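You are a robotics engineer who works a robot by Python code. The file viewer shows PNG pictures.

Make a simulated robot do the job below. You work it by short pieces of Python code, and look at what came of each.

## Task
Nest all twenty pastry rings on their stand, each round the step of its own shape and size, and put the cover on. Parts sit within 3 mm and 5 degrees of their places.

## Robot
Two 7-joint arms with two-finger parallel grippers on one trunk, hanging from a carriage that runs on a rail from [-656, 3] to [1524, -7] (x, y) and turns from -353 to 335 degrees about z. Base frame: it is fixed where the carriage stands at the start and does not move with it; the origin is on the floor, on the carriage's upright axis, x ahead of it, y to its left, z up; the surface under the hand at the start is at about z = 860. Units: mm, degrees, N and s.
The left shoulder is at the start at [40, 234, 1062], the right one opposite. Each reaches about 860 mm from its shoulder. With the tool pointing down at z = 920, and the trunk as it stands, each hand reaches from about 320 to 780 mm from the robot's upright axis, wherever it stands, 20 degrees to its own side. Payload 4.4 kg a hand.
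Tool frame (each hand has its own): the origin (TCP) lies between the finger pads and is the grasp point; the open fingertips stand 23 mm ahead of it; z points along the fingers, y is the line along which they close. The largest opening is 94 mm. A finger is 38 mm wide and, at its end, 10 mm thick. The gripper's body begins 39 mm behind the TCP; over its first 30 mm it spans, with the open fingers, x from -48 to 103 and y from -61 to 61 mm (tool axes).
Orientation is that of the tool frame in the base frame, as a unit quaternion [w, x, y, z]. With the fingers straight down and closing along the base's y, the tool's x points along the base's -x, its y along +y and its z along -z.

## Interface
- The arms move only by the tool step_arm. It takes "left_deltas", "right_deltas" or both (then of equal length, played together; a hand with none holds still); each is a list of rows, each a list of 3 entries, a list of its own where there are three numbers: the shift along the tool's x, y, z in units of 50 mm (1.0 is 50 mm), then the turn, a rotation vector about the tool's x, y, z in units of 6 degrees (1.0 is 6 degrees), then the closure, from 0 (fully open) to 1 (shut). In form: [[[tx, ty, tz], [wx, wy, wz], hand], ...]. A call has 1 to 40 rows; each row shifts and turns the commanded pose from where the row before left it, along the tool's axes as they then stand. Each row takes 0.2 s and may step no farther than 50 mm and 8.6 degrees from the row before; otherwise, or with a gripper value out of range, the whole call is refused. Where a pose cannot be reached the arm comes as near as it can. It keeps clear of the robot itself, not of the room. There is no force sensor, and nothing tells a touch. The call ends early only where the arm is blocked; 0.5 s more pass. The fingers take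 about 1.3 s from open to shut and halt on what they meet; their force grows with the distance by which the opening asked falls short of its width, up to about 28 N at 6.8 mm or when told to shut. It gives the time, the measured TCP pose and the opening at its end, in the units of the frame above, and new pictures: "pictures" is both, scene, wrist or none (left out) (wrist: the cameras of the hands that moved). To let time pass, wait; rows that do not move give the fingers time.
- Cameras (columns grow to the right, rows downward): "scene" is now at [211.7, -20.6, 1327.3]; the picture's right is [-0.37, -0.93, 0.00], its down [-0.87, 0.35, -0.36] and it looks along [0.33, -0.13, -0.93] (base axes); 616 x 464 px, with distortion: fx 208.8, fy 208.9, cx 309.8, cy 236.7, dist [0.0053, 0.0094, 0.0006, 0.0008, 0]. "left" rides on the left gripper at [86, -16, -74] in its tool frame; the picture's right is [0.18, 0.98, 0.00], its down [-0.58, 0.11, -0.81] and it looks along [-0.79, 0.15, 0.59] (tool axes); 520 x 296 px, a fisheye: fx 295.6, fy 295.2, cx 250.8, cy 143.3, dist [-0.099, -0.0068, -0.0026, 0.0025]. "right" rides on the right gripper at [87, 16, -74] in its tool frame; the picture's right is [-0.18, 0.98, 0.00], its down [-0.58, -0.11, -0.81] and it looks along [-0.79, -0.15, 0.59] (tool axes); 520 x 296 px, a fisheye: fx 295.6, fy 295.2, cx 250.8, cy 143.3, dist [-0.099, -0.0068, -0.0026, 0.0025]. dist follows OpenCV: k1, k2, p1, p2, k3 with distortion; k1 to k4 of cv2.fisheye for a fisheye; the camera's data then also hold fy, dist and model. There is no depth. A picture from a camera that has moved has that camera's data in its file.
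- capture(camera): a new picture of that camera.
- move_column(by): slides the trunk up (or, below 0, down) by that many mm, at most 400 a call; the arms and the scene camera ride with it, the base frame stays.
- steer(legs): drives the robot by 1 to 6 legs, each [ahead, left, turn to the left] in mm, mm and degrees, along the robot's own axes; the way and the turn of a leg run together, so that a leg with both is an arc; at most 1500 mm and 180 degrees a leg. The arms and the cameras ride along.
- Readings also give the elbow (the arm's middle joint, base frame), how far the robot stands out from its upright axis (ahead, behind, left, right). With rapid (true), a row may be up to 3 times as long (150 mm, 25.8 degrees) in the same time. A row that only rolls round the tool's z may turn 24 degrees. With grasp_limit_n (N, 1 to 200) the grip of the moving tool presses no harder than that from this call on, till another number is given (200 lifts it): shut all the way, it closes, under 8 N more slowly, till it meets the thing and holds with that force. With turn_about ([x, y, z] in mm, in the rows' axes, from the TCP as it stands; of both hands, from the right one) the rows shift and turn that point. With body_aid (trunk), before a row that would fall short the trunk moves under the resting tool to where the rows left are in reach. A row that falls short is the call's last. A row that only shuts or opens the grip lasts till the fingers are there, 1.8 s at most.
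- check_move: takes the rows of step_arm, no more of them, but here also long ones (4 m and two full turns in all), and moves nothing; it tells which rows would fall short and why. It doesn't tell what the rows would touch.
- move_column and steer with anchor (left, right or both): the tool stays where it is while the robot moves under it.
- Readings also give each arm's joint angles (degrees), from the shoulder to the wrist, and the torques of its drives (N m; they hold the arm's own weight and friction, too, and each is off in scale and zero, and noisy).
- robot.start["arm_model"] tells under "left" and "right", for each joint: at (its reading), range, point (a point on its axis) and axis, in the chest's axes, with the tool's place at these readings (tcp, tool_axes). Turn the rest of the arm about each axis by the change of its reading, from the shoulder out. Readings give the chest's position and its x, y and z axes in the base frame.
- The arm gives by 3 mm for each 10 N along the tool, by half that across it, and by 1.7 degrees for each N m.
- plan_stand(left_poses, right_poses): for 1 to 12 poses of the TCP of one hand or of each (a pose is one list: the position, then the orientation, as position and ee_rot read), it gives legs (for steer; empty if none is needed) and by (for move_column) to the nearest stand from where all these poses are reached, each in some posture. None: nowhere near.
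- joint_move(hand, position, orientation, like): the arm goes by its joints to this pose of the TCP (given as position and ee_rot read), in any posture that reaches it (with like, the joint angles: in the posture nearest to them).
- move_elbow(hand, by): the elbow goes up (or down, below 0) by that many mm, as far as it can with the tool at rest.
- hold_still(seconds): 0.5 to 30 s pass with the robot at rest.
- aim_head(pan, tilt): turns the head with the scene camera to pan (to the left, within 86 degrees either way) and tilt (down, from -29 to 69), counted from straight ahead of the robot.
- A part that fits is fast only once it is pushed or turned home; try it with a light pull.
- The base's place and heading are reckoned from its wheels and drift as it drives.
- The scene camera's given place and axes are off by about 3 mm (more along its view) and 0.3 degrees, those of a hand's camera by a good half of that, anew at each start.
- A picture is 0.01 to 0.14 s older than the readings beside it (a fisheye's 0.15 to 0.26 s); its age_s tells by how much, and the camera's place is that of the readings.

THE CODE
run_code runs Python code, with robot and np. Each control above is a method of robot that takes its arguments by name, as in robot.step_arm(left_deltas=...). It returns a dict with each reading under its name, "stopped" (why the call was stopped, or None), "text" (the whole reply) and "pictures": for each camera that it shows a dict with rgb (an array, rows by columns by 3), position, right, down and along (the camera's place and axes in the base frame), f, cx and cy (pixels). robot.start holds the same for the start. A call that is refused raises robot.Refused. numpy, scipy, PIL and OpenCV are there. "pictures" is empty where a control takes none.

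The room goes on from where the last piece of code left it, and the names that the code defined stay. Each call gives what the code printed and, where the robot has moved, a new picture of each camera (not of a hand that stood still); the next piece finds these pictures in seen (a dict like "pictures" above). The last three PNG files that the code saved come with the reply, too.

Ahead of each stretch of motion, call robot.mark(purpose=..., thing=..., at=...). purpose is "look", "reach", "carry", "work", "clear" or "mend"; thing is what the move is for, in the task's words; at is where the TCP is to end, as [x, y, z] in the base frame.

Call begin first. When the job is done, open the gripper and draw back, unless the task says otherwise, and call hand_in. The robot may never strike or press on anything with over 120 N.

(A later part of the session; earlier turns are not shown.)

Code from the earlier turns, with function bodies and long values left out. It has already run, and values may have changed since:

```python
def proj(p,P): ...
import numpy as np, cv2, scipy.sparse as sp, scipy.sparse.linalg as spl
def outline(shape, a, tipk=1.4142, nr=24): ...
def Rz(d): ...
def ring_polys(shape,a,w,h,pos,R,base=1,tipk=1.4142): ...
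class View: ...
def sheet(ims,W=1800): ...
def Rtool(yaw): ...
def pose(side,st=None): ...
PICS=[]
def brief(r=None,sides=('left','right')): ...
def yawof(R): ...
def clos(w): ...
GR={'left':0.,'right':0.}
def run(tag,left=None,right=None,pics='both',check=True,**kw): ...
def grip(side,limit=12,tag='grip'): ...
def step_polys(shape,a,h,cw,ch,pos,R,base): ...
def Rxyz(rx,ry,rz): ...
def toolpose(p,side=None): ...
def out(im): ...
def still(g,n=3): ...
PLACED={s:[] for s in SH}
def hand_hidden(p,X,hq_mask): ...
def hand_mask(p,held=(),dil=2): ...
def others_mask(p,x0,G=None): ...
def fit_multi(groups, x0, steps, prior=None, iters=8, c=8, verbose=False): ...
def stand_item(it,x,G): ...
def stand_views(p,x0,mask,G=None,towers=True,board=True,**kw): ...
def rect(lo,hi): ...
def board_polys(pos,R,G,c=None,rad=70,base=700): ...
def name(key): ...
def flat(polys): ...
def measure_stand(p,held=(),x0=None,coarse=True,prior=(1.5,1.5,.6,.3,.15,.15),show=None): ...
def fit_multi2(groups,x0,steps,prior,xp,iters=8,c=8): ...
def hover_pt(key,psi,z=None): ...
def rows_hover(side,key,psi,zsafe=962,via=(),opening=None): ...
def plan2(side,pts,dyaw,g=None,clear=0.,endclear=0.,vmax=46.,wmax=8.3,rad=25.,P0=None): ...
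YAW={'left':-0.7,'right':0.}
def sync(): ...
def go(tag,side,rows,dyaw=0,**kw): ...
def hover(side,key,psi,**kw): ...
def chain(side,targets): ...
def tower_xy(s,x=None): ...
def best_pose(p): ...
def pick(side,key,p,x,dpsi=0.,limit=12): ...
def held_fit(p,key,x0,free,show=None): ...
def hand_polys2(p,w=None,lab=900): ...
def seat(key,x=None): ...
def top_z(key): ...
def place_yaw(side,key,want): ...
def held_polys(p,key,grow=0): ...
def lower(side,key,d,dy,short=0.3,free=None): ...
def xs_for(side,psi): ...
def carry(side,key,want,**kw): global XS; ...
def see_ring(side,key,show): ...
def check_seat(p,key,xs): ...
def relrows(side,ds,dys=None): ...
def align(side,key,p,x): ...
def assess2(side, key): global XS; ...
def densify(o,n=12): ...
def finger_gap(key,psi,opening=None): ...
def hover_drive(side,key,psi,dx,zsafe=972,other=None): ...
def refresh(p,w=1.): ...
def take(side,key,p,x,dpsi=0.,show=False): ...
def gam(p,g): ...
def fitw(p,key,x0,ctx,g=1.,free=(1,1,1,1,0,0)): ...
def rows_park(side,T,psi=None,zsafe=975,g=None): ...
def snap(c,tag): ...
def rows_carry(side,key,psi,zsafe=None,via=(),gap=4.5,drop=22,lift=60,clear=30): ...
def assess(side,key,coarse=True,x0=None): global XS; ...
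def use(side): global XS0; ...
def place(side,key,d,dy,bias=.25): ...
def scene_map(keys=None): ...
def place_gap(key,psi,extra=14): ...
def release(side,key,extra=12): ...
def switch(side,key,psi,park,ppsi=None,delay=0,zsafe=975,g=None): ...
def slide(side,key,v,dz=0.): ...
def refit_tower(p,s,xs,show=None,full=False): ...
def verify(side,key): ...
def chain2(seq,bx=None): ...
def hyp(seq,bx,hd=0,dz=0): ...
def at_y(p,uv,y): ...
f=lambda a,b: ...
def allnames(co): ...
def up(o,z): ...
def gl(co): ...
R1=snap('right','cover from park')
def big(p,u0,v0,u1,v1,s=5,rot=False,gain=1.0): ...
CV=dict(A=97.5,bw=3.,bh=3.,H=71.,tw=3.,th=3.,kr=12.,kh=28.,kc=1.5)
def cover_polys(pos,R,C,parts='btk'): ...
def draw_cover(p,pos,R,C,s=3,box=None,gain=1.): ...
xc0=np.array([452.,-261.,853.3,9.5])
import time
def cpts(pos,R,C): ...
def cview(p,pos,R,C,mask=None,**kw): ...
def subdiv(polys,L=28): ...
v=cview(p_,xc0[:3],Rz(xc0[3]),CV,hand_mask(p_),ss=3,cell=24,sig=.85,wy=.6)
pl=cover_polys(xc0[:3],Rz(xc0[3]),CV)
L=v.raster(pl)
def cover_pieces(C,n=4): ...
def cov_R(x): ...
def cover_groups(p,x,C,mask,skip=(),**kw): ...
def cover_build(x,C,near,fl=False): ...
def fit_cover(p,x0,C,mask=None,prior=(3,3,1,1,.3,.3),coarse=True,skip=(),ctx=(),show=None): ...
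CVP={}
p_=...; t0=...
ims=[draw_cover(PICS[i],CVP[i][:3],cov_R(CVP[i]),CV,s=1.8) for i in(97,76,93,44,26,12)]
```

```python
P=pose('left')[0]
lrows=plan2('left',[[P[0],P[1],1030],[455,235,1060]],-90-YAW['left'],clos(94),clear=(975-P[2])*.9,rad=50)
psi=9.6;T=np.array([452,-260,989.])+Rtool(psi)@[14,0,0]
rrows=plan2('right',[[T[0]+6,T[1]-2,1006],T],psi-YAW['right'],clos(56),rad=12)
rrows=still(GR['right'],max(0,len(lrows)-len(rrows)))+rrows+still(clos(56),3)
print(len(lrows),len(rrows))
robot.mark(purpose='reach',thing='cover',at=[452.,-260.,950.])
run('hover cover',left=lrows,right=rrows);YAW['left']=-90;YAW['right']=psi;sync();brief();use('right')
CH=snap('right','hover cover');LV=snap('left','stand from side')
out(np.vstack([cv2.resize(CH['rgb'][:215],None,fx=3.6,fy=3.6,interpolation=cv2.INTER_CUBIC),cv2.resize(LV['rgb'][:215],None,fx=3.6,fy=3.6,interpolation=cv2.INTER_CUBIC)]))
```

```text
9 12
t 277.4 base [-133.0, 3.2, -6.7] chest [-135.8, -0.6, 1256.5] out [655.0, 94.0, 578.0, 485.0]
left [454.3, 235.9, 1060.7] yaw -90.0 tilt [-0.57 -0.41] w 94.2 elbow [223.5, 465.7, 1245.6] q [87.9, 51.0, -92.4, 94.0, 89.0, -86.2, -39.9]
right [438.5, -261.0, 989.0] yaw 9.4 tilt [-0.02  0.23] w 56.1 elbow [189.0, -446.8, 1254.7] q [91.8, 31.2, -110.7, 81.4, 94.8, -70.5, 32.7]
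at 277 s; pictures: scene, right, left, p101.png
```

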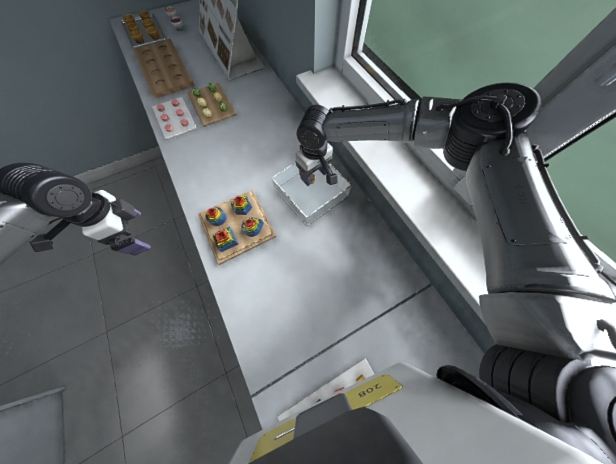

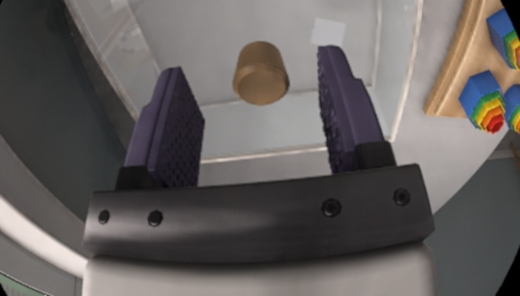

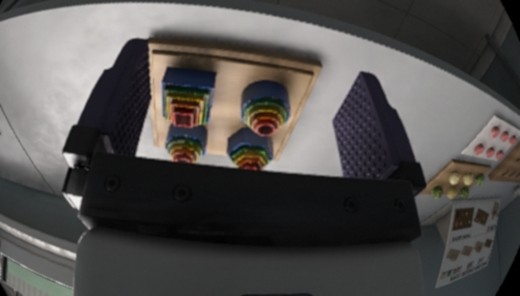

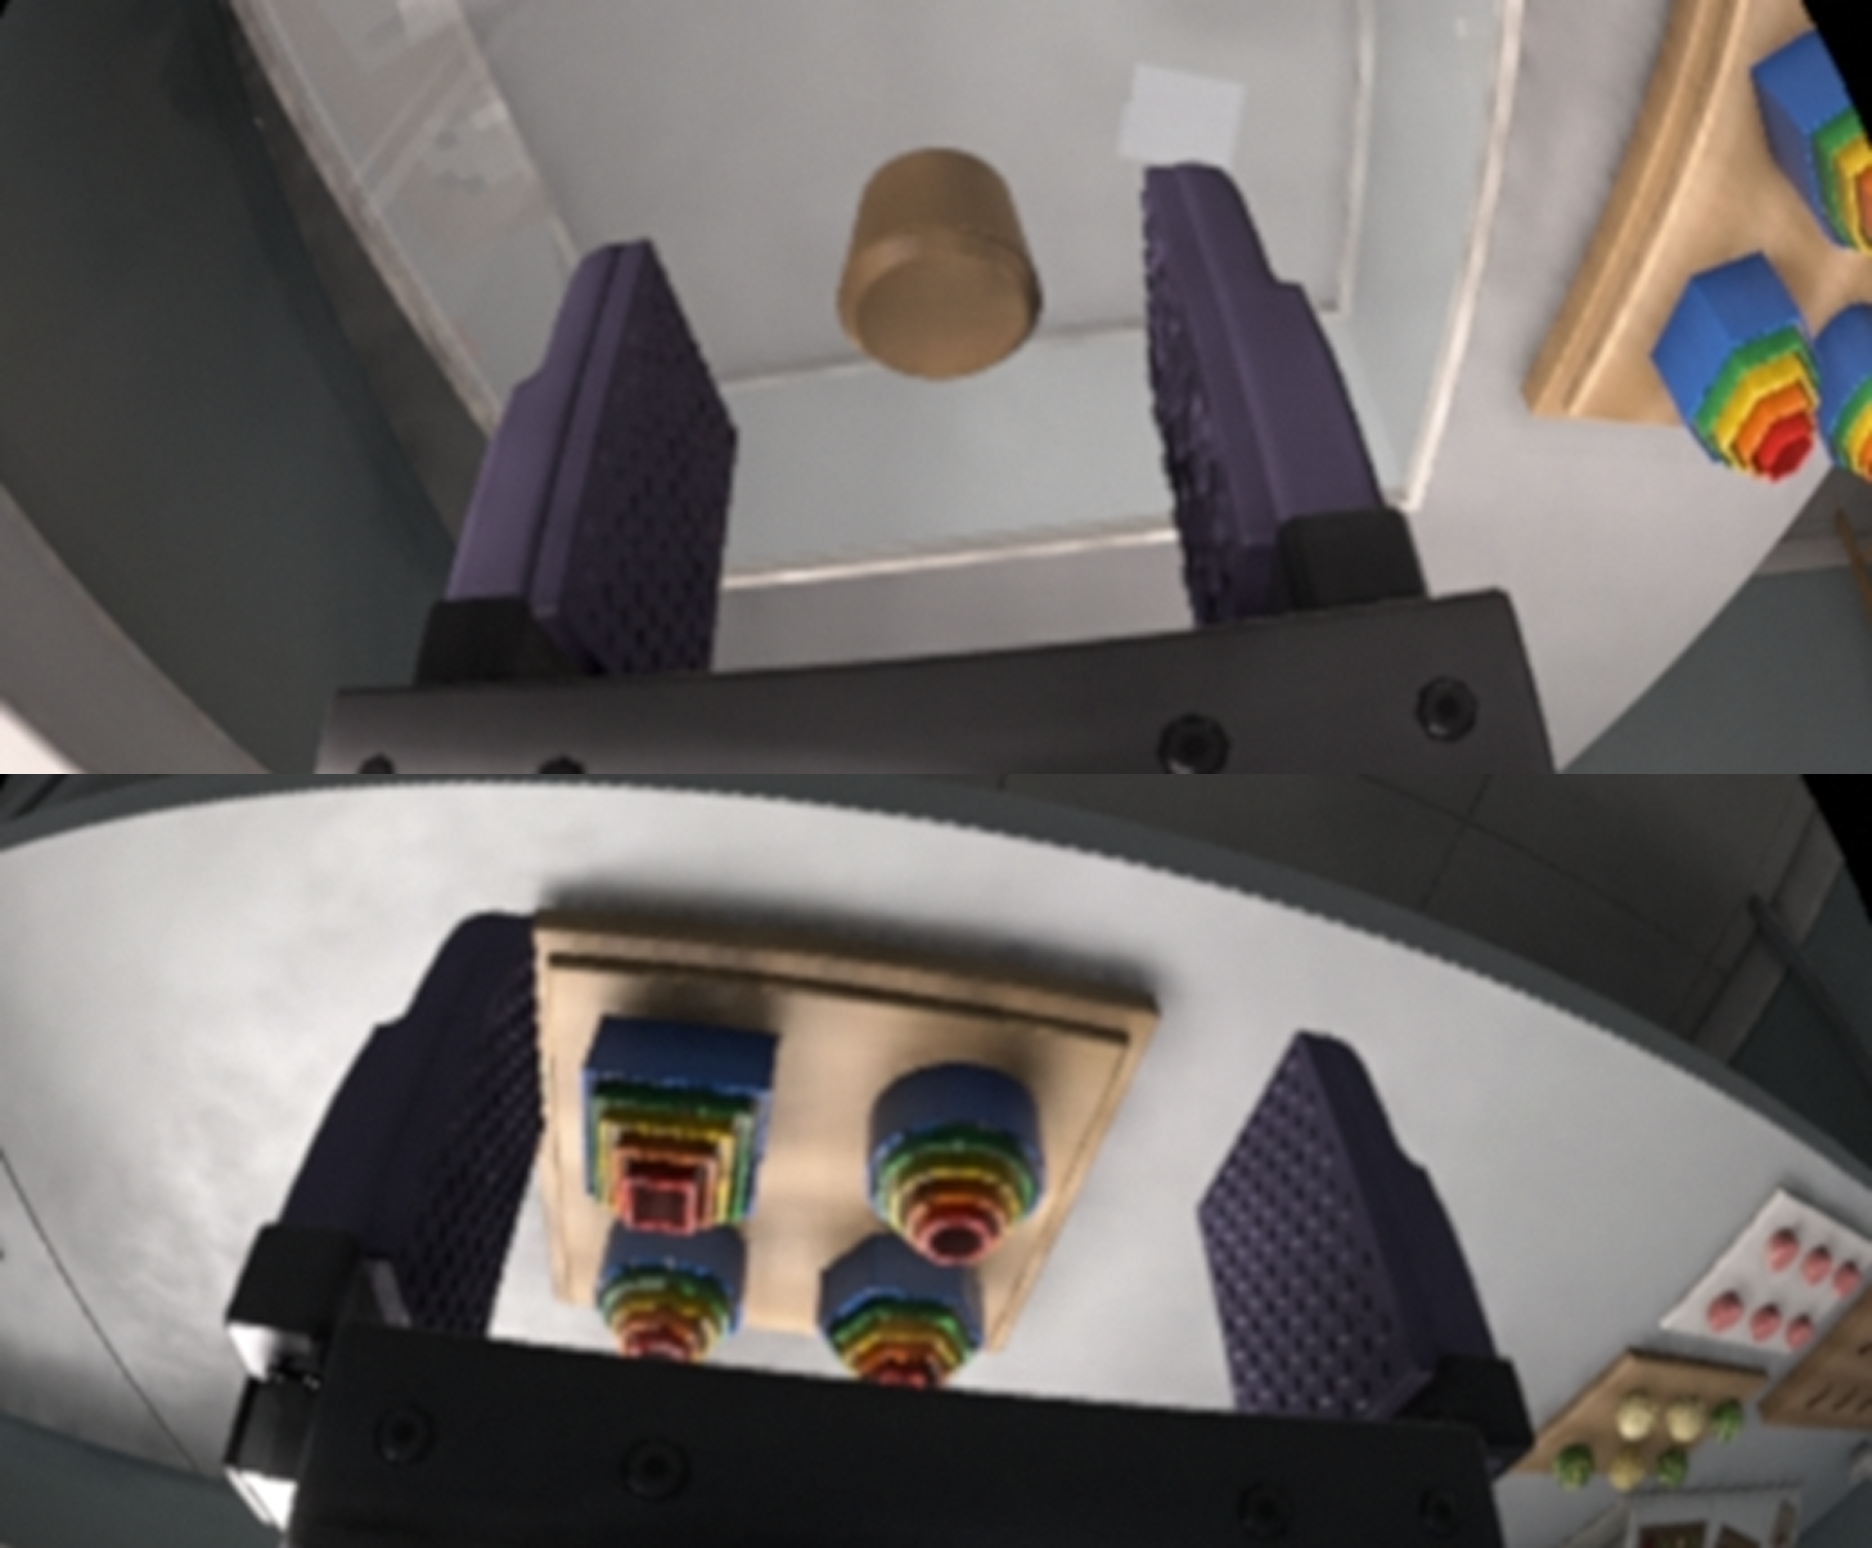

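```python
def cortho(p,x,z,s=4,a=(-115,115),b=(-115,115),contrast=None):
    """top view in the cover's frame: rows = x (up), columns = y (left)"""
    xs=np.arange(a[1],a[0],-1/s);ys=np.arange(b[1],b[0],-1/s);X,Y=np.meshgrid(xs,ys,indexing='ij')
    Pw=np.stack([X,Y,np.full_like(X,z)],-1)@cov_R(x).T+x[:3];uv=proj(p,Pw).astype(np.float32)
    im=cv2.remap(p['rgb'],uv[...,0],uv[...,1],cv2.INTER_CUBIC,borderValue=(0,0,0))
    if contrast: im=np.clip((im.astype(float)-contrast[0])*255/(contrast[1]-contrast[0]),0,255).astype(np.uint8)
    return im
def cgrid(im,s,a=(-115,115),b=(-115,115),ticks=(-100,-95,-90,0,90,95,100)):
    im=im.copy()
    for t in ticks:
        for u in np.arange(-100,101,20):
            cv2.circle(im,(int(round((b[1]-u)*s)),int(round((a[1]-t)*s))),1,(255,0,255),-1);cv2.circle(im,(int(round((b[1]-t)*s)),int(round((a[1]-u)*s))),1,(255,0,255),-1)
    return im
x0=np.array([452,-260,853.3,9.6,0,0])
out(np.vstack([np.hstack([cgrid(cortho(p_,x0,z,4,contrast=(90,230)),4) for z in(71,3)]) for p_ in(CH,R1)]))
```

```text
at 277 s; pictures: p102.png
```

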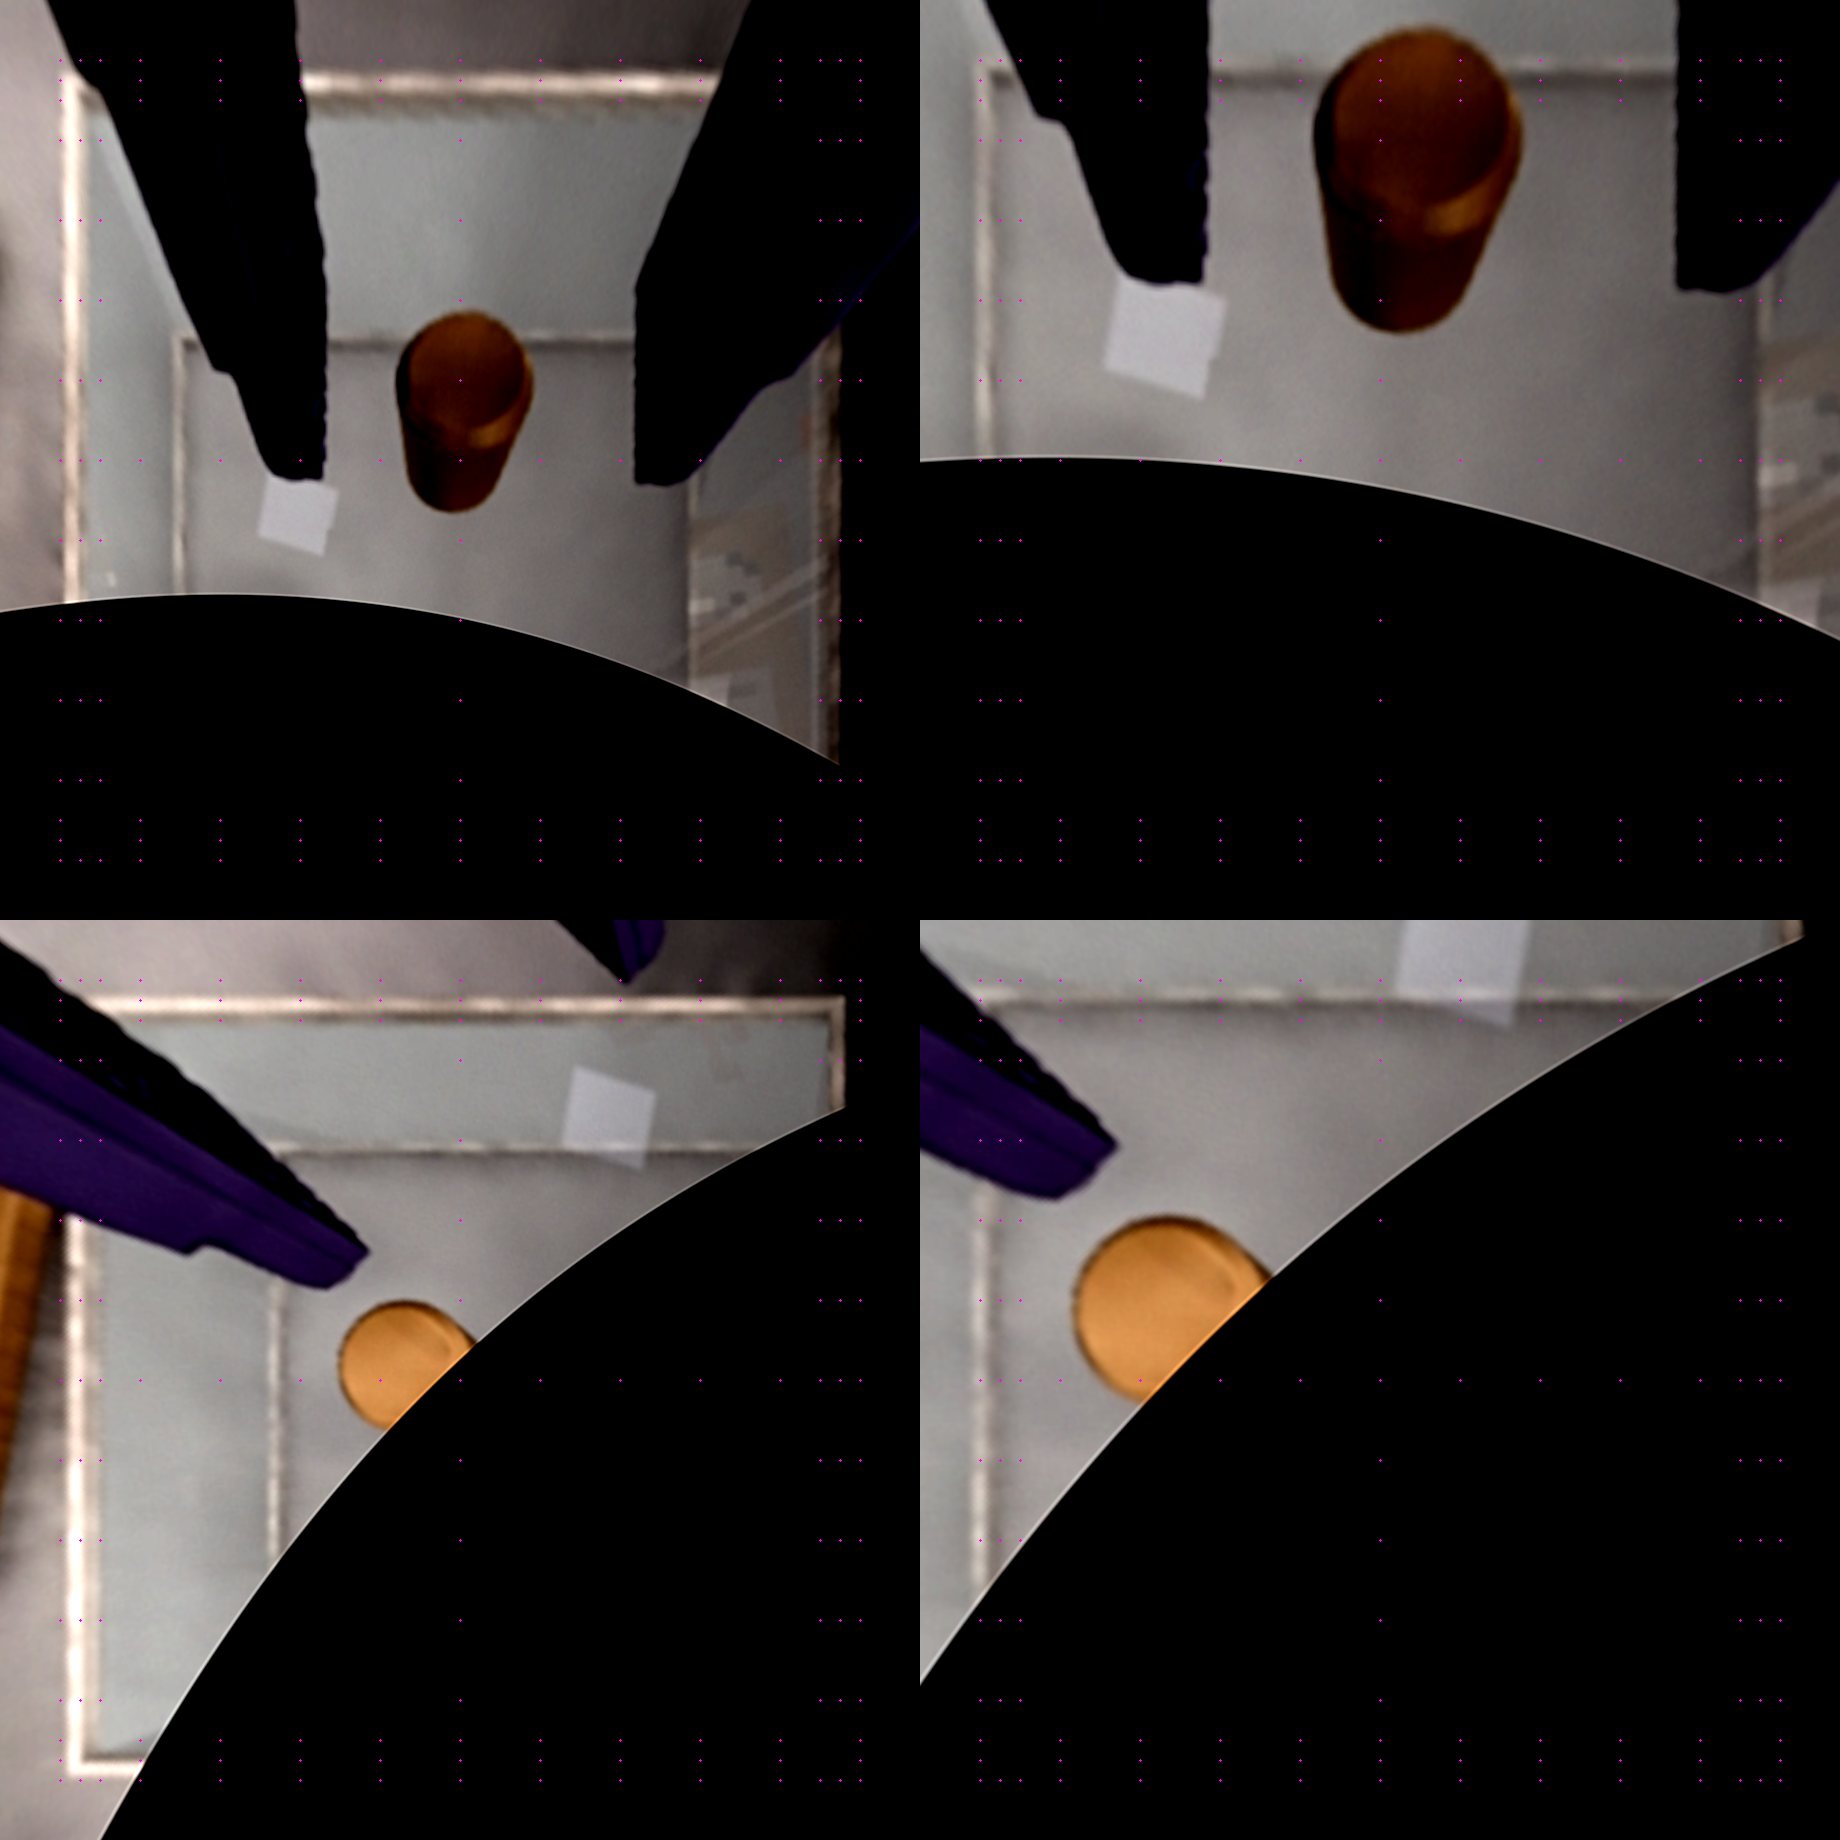

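```python
CV=dict(A=99.4,bw=3.2,bh=3.2,H=67.5,tw=3.2,th=3.5,kr=13.,kh=31.,kc=2.5)
GK=['A','bw','bh','H','tw','th','kr','kh','kc']
def joint_cover(pics,xs0,C,iters=6,gsteps=None,ppri=(3,3,1,1,.2,.2),rounds=2,masks=None):
    n=len(pics);g0=np.array([C[k_] for k_ in GK]);x0=np.r_[g0,np.concatenate(xs0)];x=x0.copy();ng=len(GK)
    steps=np.r_[gsteps or [.2,.2,.25,.25,.2,.25,.15,.25,.2],np.tile([.2,.2,.2,.12,.1,.1],n)];prior=np.r_[[3,1,1,4,1,1.5,2,4,1.5],np.tile(ppri,n)]
    for rd in range(rounds):
        Cc=dict(zip(GK,x[:ng]));gr=[];own=[]
        for j,p in enumerate(pics):
            sl=slice(ng+6*j,ng+6*j+6)
            for i,v,near in cover_groups(p,x[sl],Cc,masks[j] if masks else hand_mask(p),ss=3,cell=30,sig=.85,wy=.6,margin=7):
                gi=[0,1,2] if i<16 else ([0,3,4,5] if i<32 else [3,6,7,8])
                gr.append((v,lambda x,near=near,sl=sl:cover_build(x[sl],dict(zip(GK,x[:ng])),near),gi+list(range(sl.start,sl.stop))));own.append((j,i))
        x,sd,e=fit_multi2(gr,x,steps,prior,x0,iters=iters,c=9)
        print({k_:round(float(a),2) for k_,a in zip(GK,x[:ng])},'e %.2f'%e);print(x[ng:].reshape(-1,6))
    return dict(zip(GK,x[:ng])),x[ng:].reshape(-1,6),gr,x,own
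t0=time.time()
xa=np.array([451.3,-258.2,853.3,9.6,0,0]);xb=np.array([450.3,-259.3,853.3,9.6,0,0])
C2,XC,gr,xall,own=joint_cover([CH,R1],[xa,xb],CV,iters=5);print(time.time()-t0)
out(np.vstack([draw_cover(p_,x_[:3],cov_R(x_),C2,s=3.6,box=(0,0,520,200)) for p_,x_ in zip((CH,R1),XC)]))
```

```text
{'A': 98.63, 'bw': 3.41, 'bh': 6.27, 'H': 70.09, 'tw': 3.38, 'th': 5.29, 'kr': 12.86, 'kh': 26.55, 'kc': 0.71} e 3.13
[[ 451.99 -258.37  851.83    9.67   -0.15   -0.32]
 [ 450.15 -259.6   852.75    9.63    0.17    0.28]]
{'A': 98.26, 'bw': 3.21, 'bh': 7.24, 'H': 71.31, 'tw': 3.34, 'th': 5.4, 'kr': 12.74, 'kh': 25.21, 'kc': 0.75} e 2.90
[[ 452.4  -258.18  851.03    9.76   -0.02    0.1 ]
 [ 450.73 -258.2   850.82    9.66    0.09    0.19]]
45.50914025306702
at 277 s; pictures: p103.png
```

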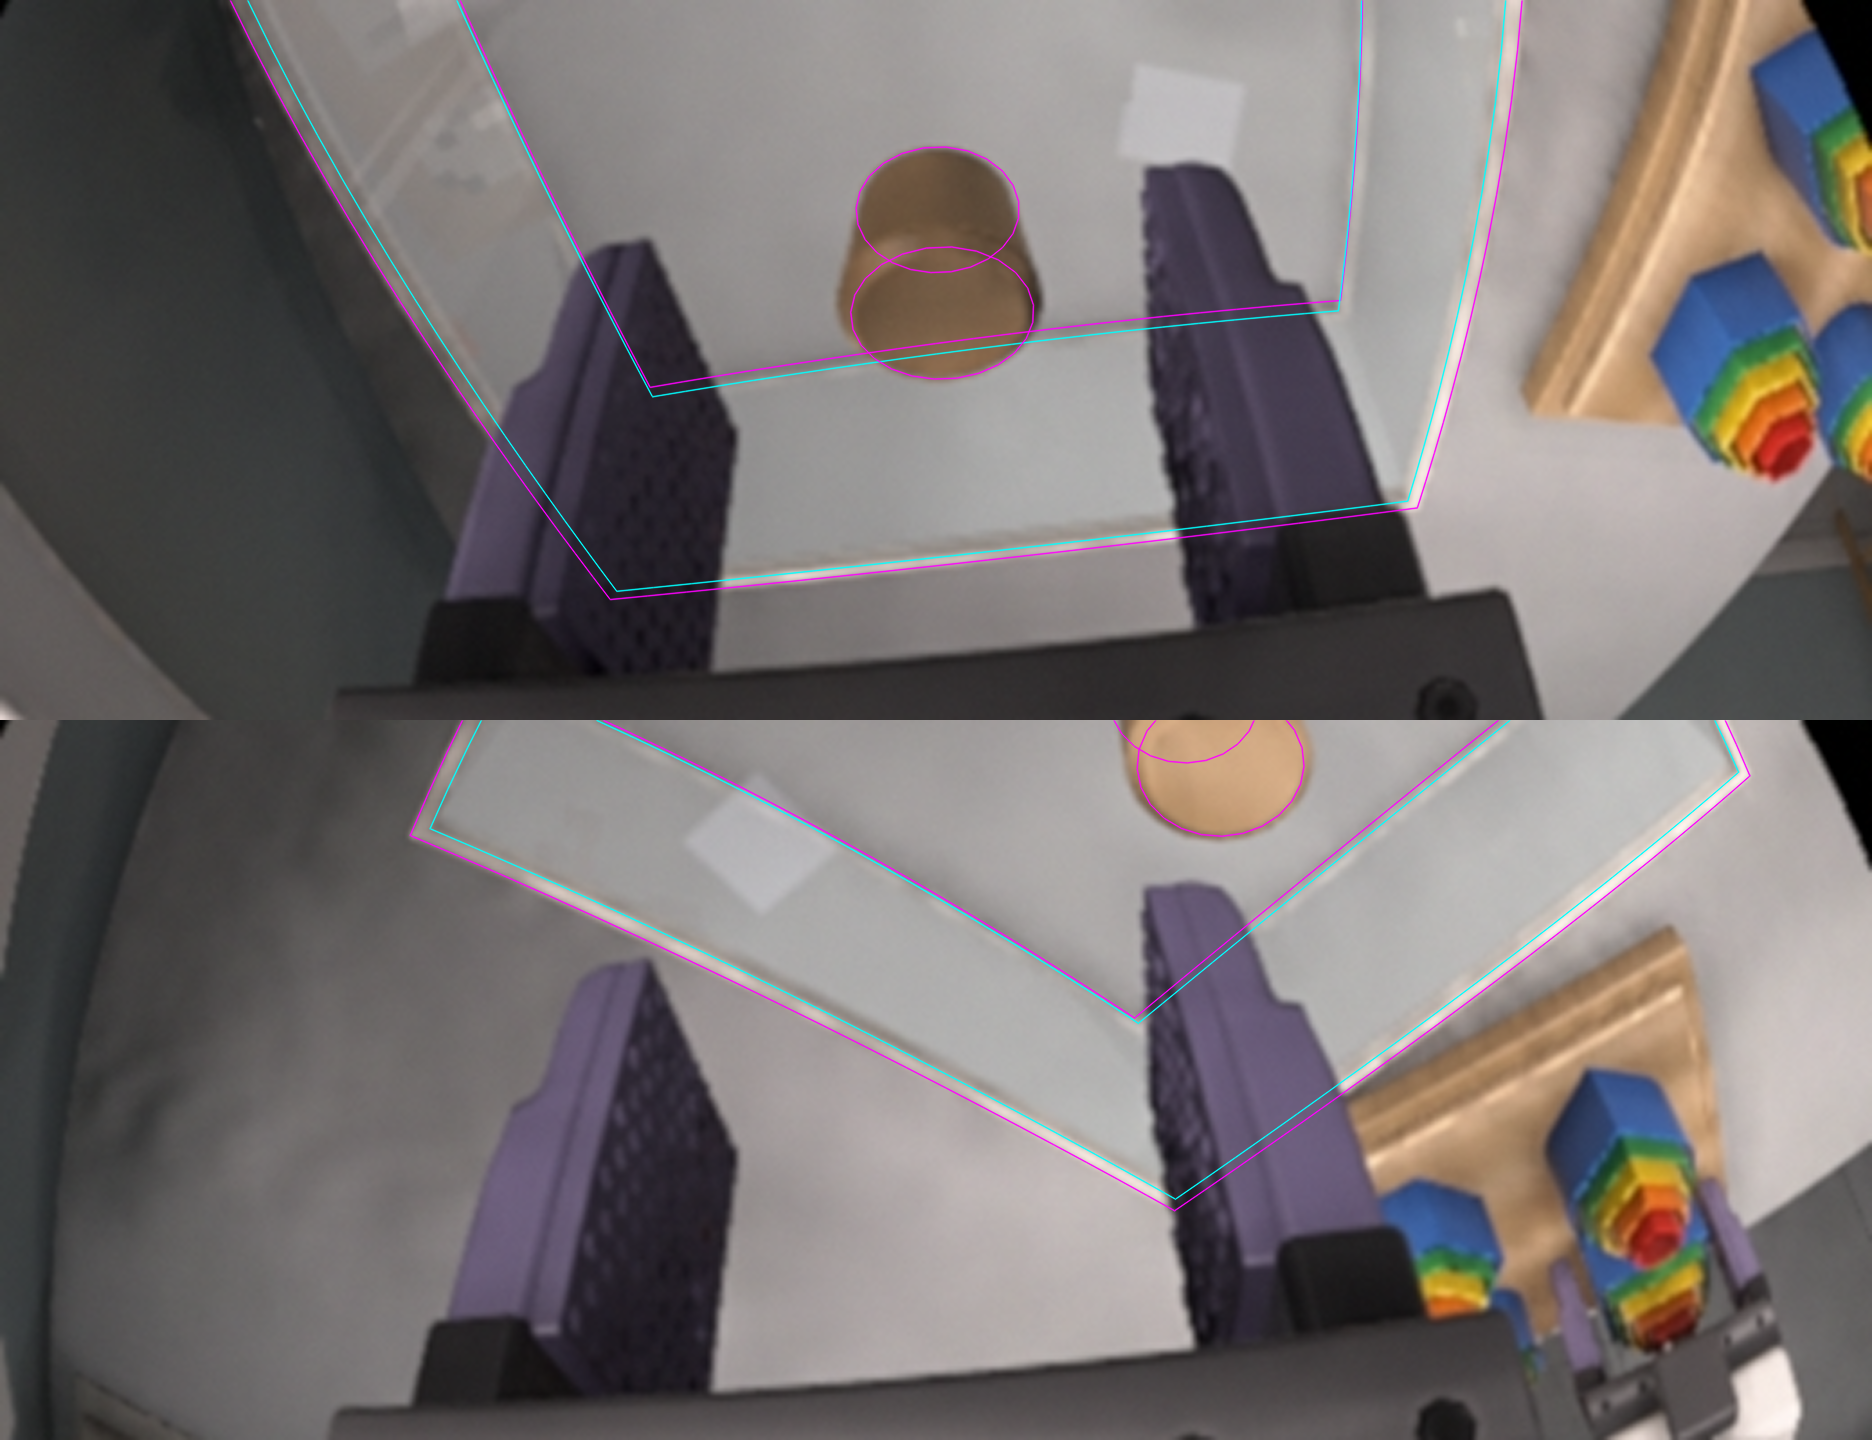

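```python
def lathe(prof,base,n=24):
    t=np.arange(n)*2*np.pi/n;rings=[np.c_[r_*np.cos(t),r_*np.sin(t),np.full(n,z)] for r_,z in prof];P=[(rings[-1],base)]
    for m in range(len(prof)-1):
        a,b_=rings[m],rings[m+1]
        for k_ in range(n):
            j=(k_+1)%n;P.append((np.array([a[k_],a[j],b_[j],b_[k_]]),base+1+m))
    return P
_cp=cover_pieces
def cover_pieces(C,n=4):
    o=_cp(C,n)[:-1];H=C['H']
    o.append((np.array([0,0,H+C['kh']/2]),lathe([(C['kr'],H),(C['k1'],H+C['kh']-C['kc']),(C['k2'],H+C['kh'])],340),None));return o
GK=['A','bw','bh','H','tw','th','kr','kh','kc','k1','k2']
def joint_cover(pics,xs0,C,iters=6,ppri=(3,3,.7,1,.2,.2),rounds=2,masks=None,gpri=(3,1,1,4,1,1.5,2,4,1.5,2,2)):
    n=len(pics);g0=np.array([C[k_] for k_ in GK]);x0=np.r_[g0,np.concatenate(xs0)];x=x0.copy();ng=len(GK)
    steps=np.r_[[.2,.2,.25,.25,.2,.25,.15,.25,.2,.15,.15],np.tile([.2,.2,.2,.12,.1,.1],n)];prior=np.r_[gpri,np.tile(ppri,n)]
    for rd in range(rounds):
        Cc=dict(zip(GK,x[:ng]));gr=[];own=[]
        for j,p in enumerate(pics):
            sl=slice(ng+6*j,ng+6*j+6)
            for i,v,near in cover_groups(p,x[sl],Cc,masks[j] if masks else hand_mask(p),ss=3,cell=30,sig=.85,wy=.6,margin=7):
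                gi=[0,1,2] if i<16 else ([0,3,4,5] if i<32 else [3,6,7,8,9,10])
                gr.append((v,lambda x,near=near,sl=sl:cover_build(x[sl],dict(zip(GK,x[:ng])),near),gi+list(range(sl.start,sl.stop))));own.append((j,i))
        x,sd,e=fit_multi2(gr,x,steps,prior,x0,iters=iters,c=9)
        print({k_:round(float(a),2) for k_,a in zip(GK,x[:ng])},'e %.2f'%e);print(x[ng:].reshape(-1,6))
    return dict(zip(GK,x[:ng])),x[ng:].reshape(-1,6),gr,x,own
CV=dict(A=98.6,bw=3.3,bh=4.5,H=69.,tw=3.3,th=5.2,kr=12.6,kh=26.,kc=3.,k1=14.3,k2=11.5)
t0=time.time()
pics=[CH,R1,PICS[76],PICS[93],PICS[26]]
xs0=[np.array([452.2,-258.3,853,9.7,0,0]),np.array([450.4,-259,853,9.65,0,0]),np.array([449.5,-263,854,9.5,0,0]),np.array([454.5,-260,853.8,9.7,0,0]),np.array([445.5,-264,853.5,9.5,0,0])]
C2,XC,gr,xall,own=joint_cover(pics,xs0,CV,iters=5);print(time.time()-t0)
ims=[v.show(bd(xall),4,False) for (v,bd,_),(j,i) in zip(gr,own) if (j==0 and (i==32 or i%3==0)) or (j==2 and i%2==0)]
out(sheet(ims,1900)[:1900])
```

```text
{'A': 99.05, 'bw': 3.79, 'bh': 5.21, 'H': 69.82, 'tw': 3.52, 'th': 6.75, 'kr': 11.74, 'kh': 26.11, 'kc': 2.56, 'k1': 14.53, 'k2': 12.38} e 3.46
[[ 452.33 -258.38  851.83    9.6     0.05   -0.17]
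 [ 450.81 -257.61  851.14    9.7     0.21    0.06]
 [ 450.09 -263.52  854.6     9.5     0.07    0.16]
 [ 453.89 -260.67  853.28    9.72   -0.01    0.04]
 [ 446.04 -261.83  855.62    9.72    0.06    0.03]]
{'A': 98.84, 'bw': 3.7, 'bh': 5.34, 'H': 69.92, 'tw': 3.53, 'th': 7.1, 'kr': 11.72, 'kh': 26.07, 'kc': 2.52, 'k1': 14.5, 'k2': 12.4} e 3.40
[[ 452.2  -258.42  851.92    9.67    0.04   -0.2 ]
 [ 450.8  -257.72  851.32    9.74    0.26    0.04]
 [ 449.94 -263.54  854.51    9.56   -0.01    0.14]
 [ 453.4  -260.62  853.45    9.73   -0.08    0.  ]
 [ 446.25 -261.44  855.76    9.72    0.01    0.05]]
128.93158197402954
at 277 s; pictures: p104.png
```

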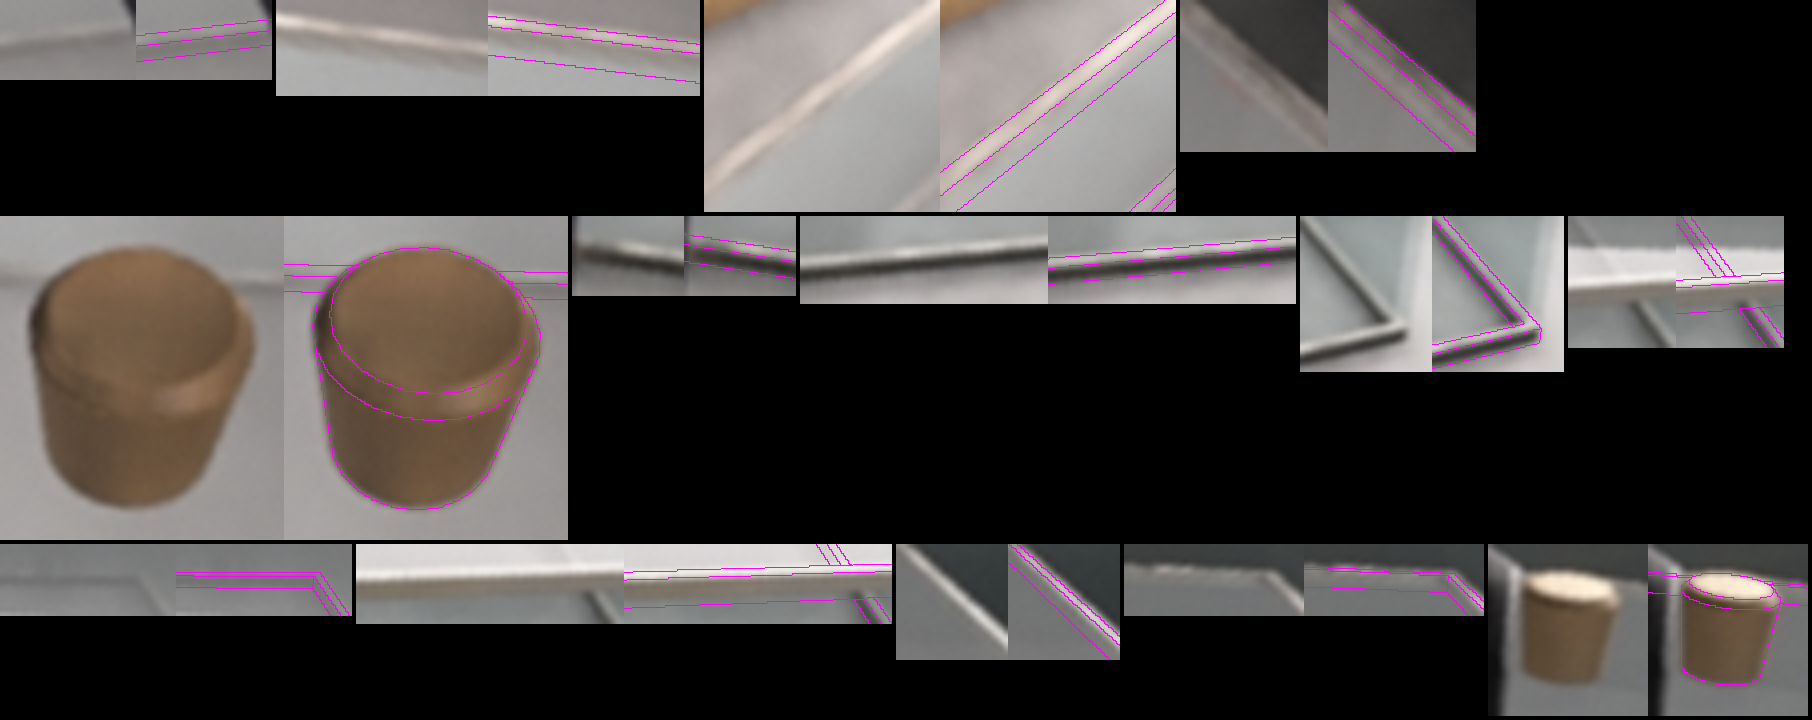

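```python
CV=dict(C2);CV['th']=5.5;CV['bh']=4.8;XCOV=XC[0].copy()
use('left');xl0=xs_for('left',-90);sh=[]
XL=measure_stand(LV,x0=xl0,show=sh)
use('right');xr0=xs_for('right',9.6);print(xr0)
XR=measure_stand(CH,x0=xr0,show=sh)
import copy
_P=copy.deepcopy(PLACED)
for s_ in('square','round','hex','drop'): refit_tower(LV,s_,XL,full=True)
for s_ in('hex','drop'): refit_tower(CH,s_,XR,full=True)
PLACED.update(_P)
out(sheet(sh,1900)[:1900])
```

```text
stand [453.34  26.23 874.64  -0.47   0.24   0.1 ] sd [0.04 0.08 0.09 0.03] e 4.06 coarse [453.47  24.17 874.76  -0.4 ]
[457.09  32.78 875.01  -0.6    0.     0.  ]
 stand [457.65  33.75 875.76  -0.57   0.13  -0.18] sd [0.09 0.12 0.09 0.07] e 3.03 coarse [457.94  35.05 875.53  -0.52]
  square offsets [('red', -0.2, -0.1, 0.9, -0.1), ('orange', 0.4, 0.9, 1.1, 0.3), ('yellow', -0.5, 0.7, 0.3, -0.0), ('green', -0.2, -0.1, 0.1, -0.0), ('blue', -0.2, -1.8, -0.3, -2.1)] e 4.02
  round offsets [('red', -0.2, -0.3, 0.0, 0.2), ('orange', -0.5, -0.1, 0.0, 0.6), ('yellow', 0.1, -0.6, 0.0, -0.2), ('green', -0.5, 0.4, 0.0, 0.7), ('blue', 0.4, -0.8, 0.0, -0.5)] e 3.96
  hex offsets [('red', -0.6, -0.0, 0.7, 0.0), ('orange', 0.0, 0.3, 1.5, -0.2), ('yellow', 0.1, -0.5, 2.9, -0.2), ('green', -0.5, 0.8, 2.4, 0.4), ('blue', 0.3, 0.3, -0.1, -0.4)] e 4.45
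  drop offsets [('red', -0.6, 0.3, -0.9, -1.6), ('orange', 0.1, 0.6, 0.3, 0.0), ('yellow', 0.6, -0.1, -3.1, -0.4), ('green', 0.5, -0.4, 0.9, -0.2), ('blue', 0.5, -0.2, 2.8, -0.5)] e 5.27
  hex offsets [('red', -0.8, 0.3, 0.4, 0.2), ('orange', 0.0, 0.6, -0.8, 0.3), ('yellow', 0.5, 0.3, 1.7, -0.4), ('green', 0.3, 1.0, 0.8, -0.2), ('blue', 0.7, 2.1, -0.7, -0.4)] e 3.49
  drop offsets [('red', -0.0, -0.0, -0.0, 0.0), ('orange', 0.0, 0.0, -0.0, 0.0), ('yellow', -0.0, 0.0, 0.0, 0.0), ('green', 0.1, -0.1, -0.3, 0.0), ('blue', 1.3, 0.6, 0.3, 0.4)] e 3.00
at 277 s; pictures: p105.png
```

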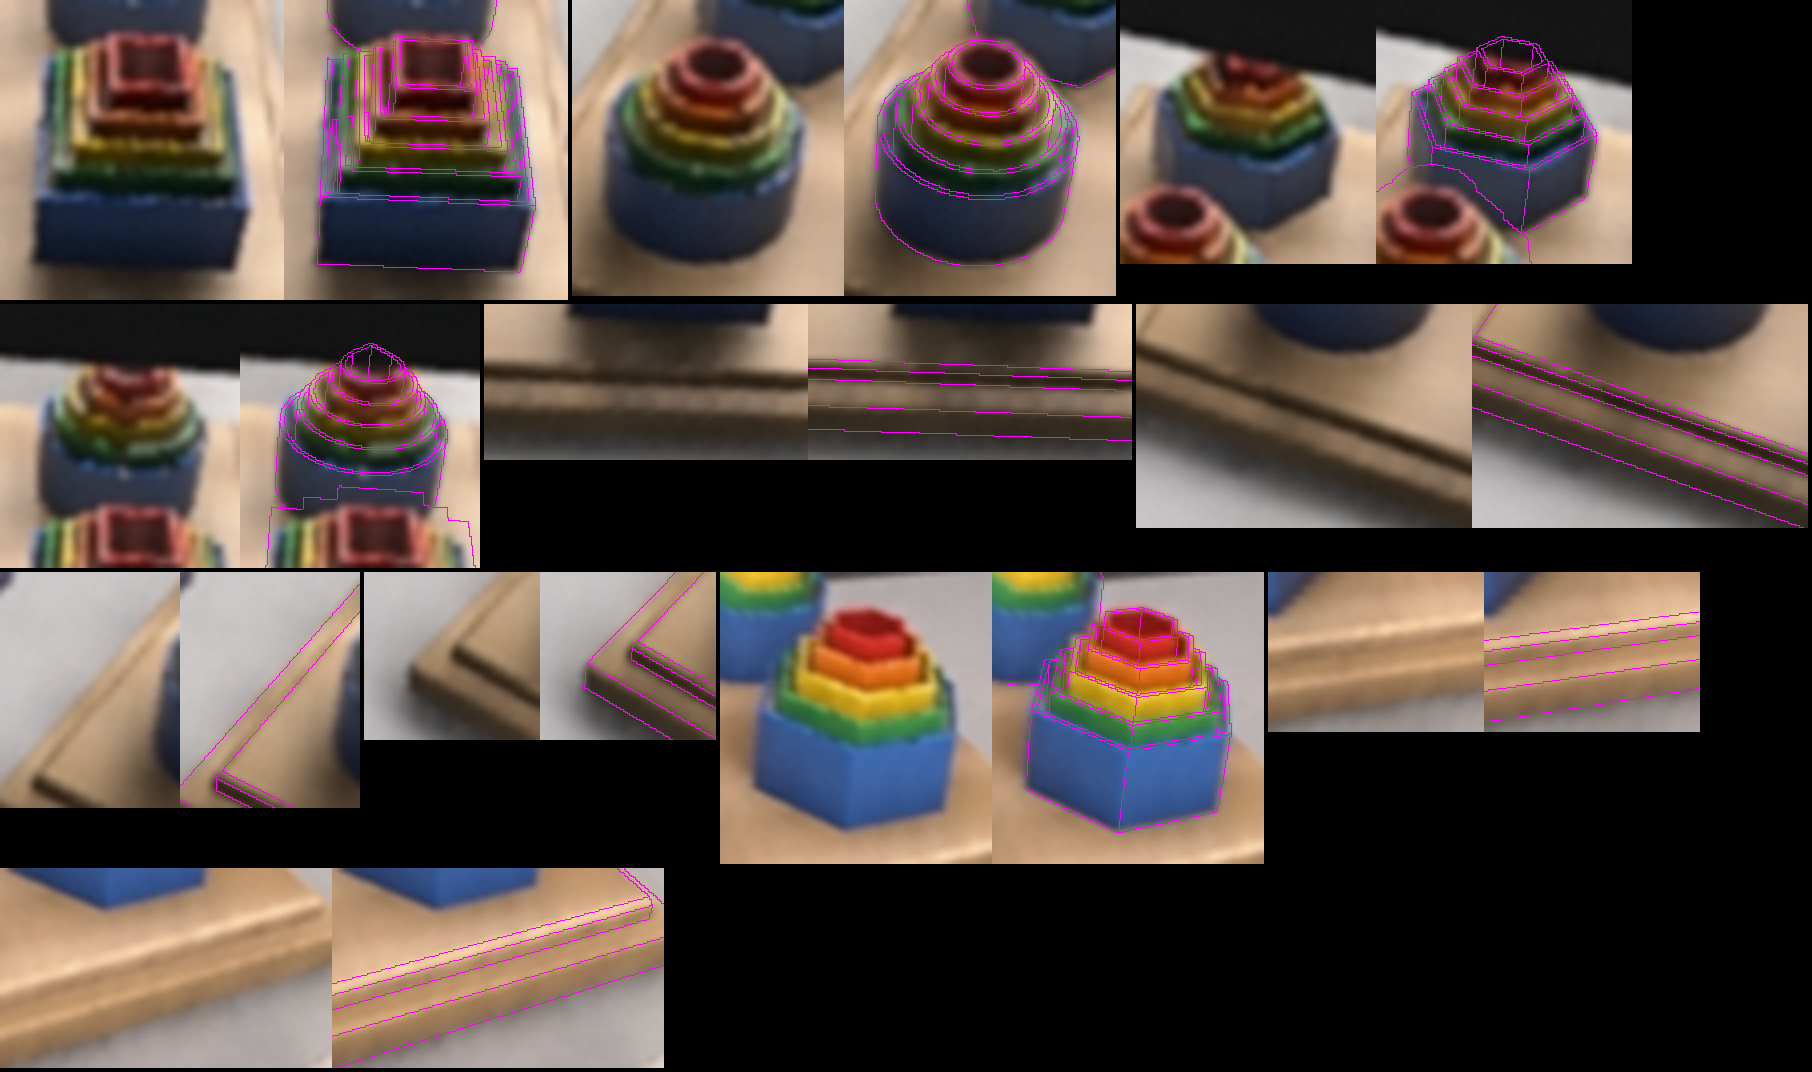

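```python
P,R=toolpose(CH);Pr=pose('right')[0]
Tk=np.r_[XCOV[:2],XCOV[2]+CV['H']+28.5]-R@[0,-.5,0]
d=Tk-P;dpsi=XCOV[3]-yawof(R);print(P,Pr,d,dpsi)
robot.mark(purpose='reach',thing='cover',at=[float(a) for a in Pr+d])
lat=(d[:2]@R[:2,1])*R[:2,1];mid=np.r_[lat+(d[:2]-lat)*.7,d[2]*.4]
rows=plan2('right',[Pr+mid,Pr+d],0,endclear=-d[2]*.55,vmax=24,rad=10)
go('down cover','right',rows,0);grip('right',26,'grip cover');brief(sides=['right'])
CG=snap('right','gripped cover')
xg,sd,e=fit_cover(CG,XCOV,CV,prior=(2,2,1.5,.7,.3,.3),coarse=False);P,R=toolpose(CG)
print(xg,e,'in tool',R.T@(xg[:3]-P),'rel yaw',xg[3]-yawof(R))
out(draw_cover(CG,xg[:3],cov_R(xg),CV,s=3.6,box=(0,0,520,215)))
```

```text
[ 438.45 -261.71  987.28] [ 438.5 -261.   989. ] [ 13.66   3.79 -36.94] 0.28072414406977586
t 279.4 base [-132.9, 3.2, -6.7] chest [-135.6, -0.8, 1256.5] out [669.0, 94.0, 578.0, 467.0]
right [452.0, -257.3, 951.8] yaw 9.5 tilt [0.1  0.12] w 28.2 elbow [200.1, -430.5, 1231.5] q [87.6, 28.1, -110.4, 75.3, 93.5, -68.5, 30.4]
[ 451.39 -256.89  851.49    9.67    0.09   -0.04] 2.3977569218977353 in tool [ 1.23 -0.69 99.29] rel yaw 0.23454152004511641
at 279 s; pictures: scene, right, p106.png
```

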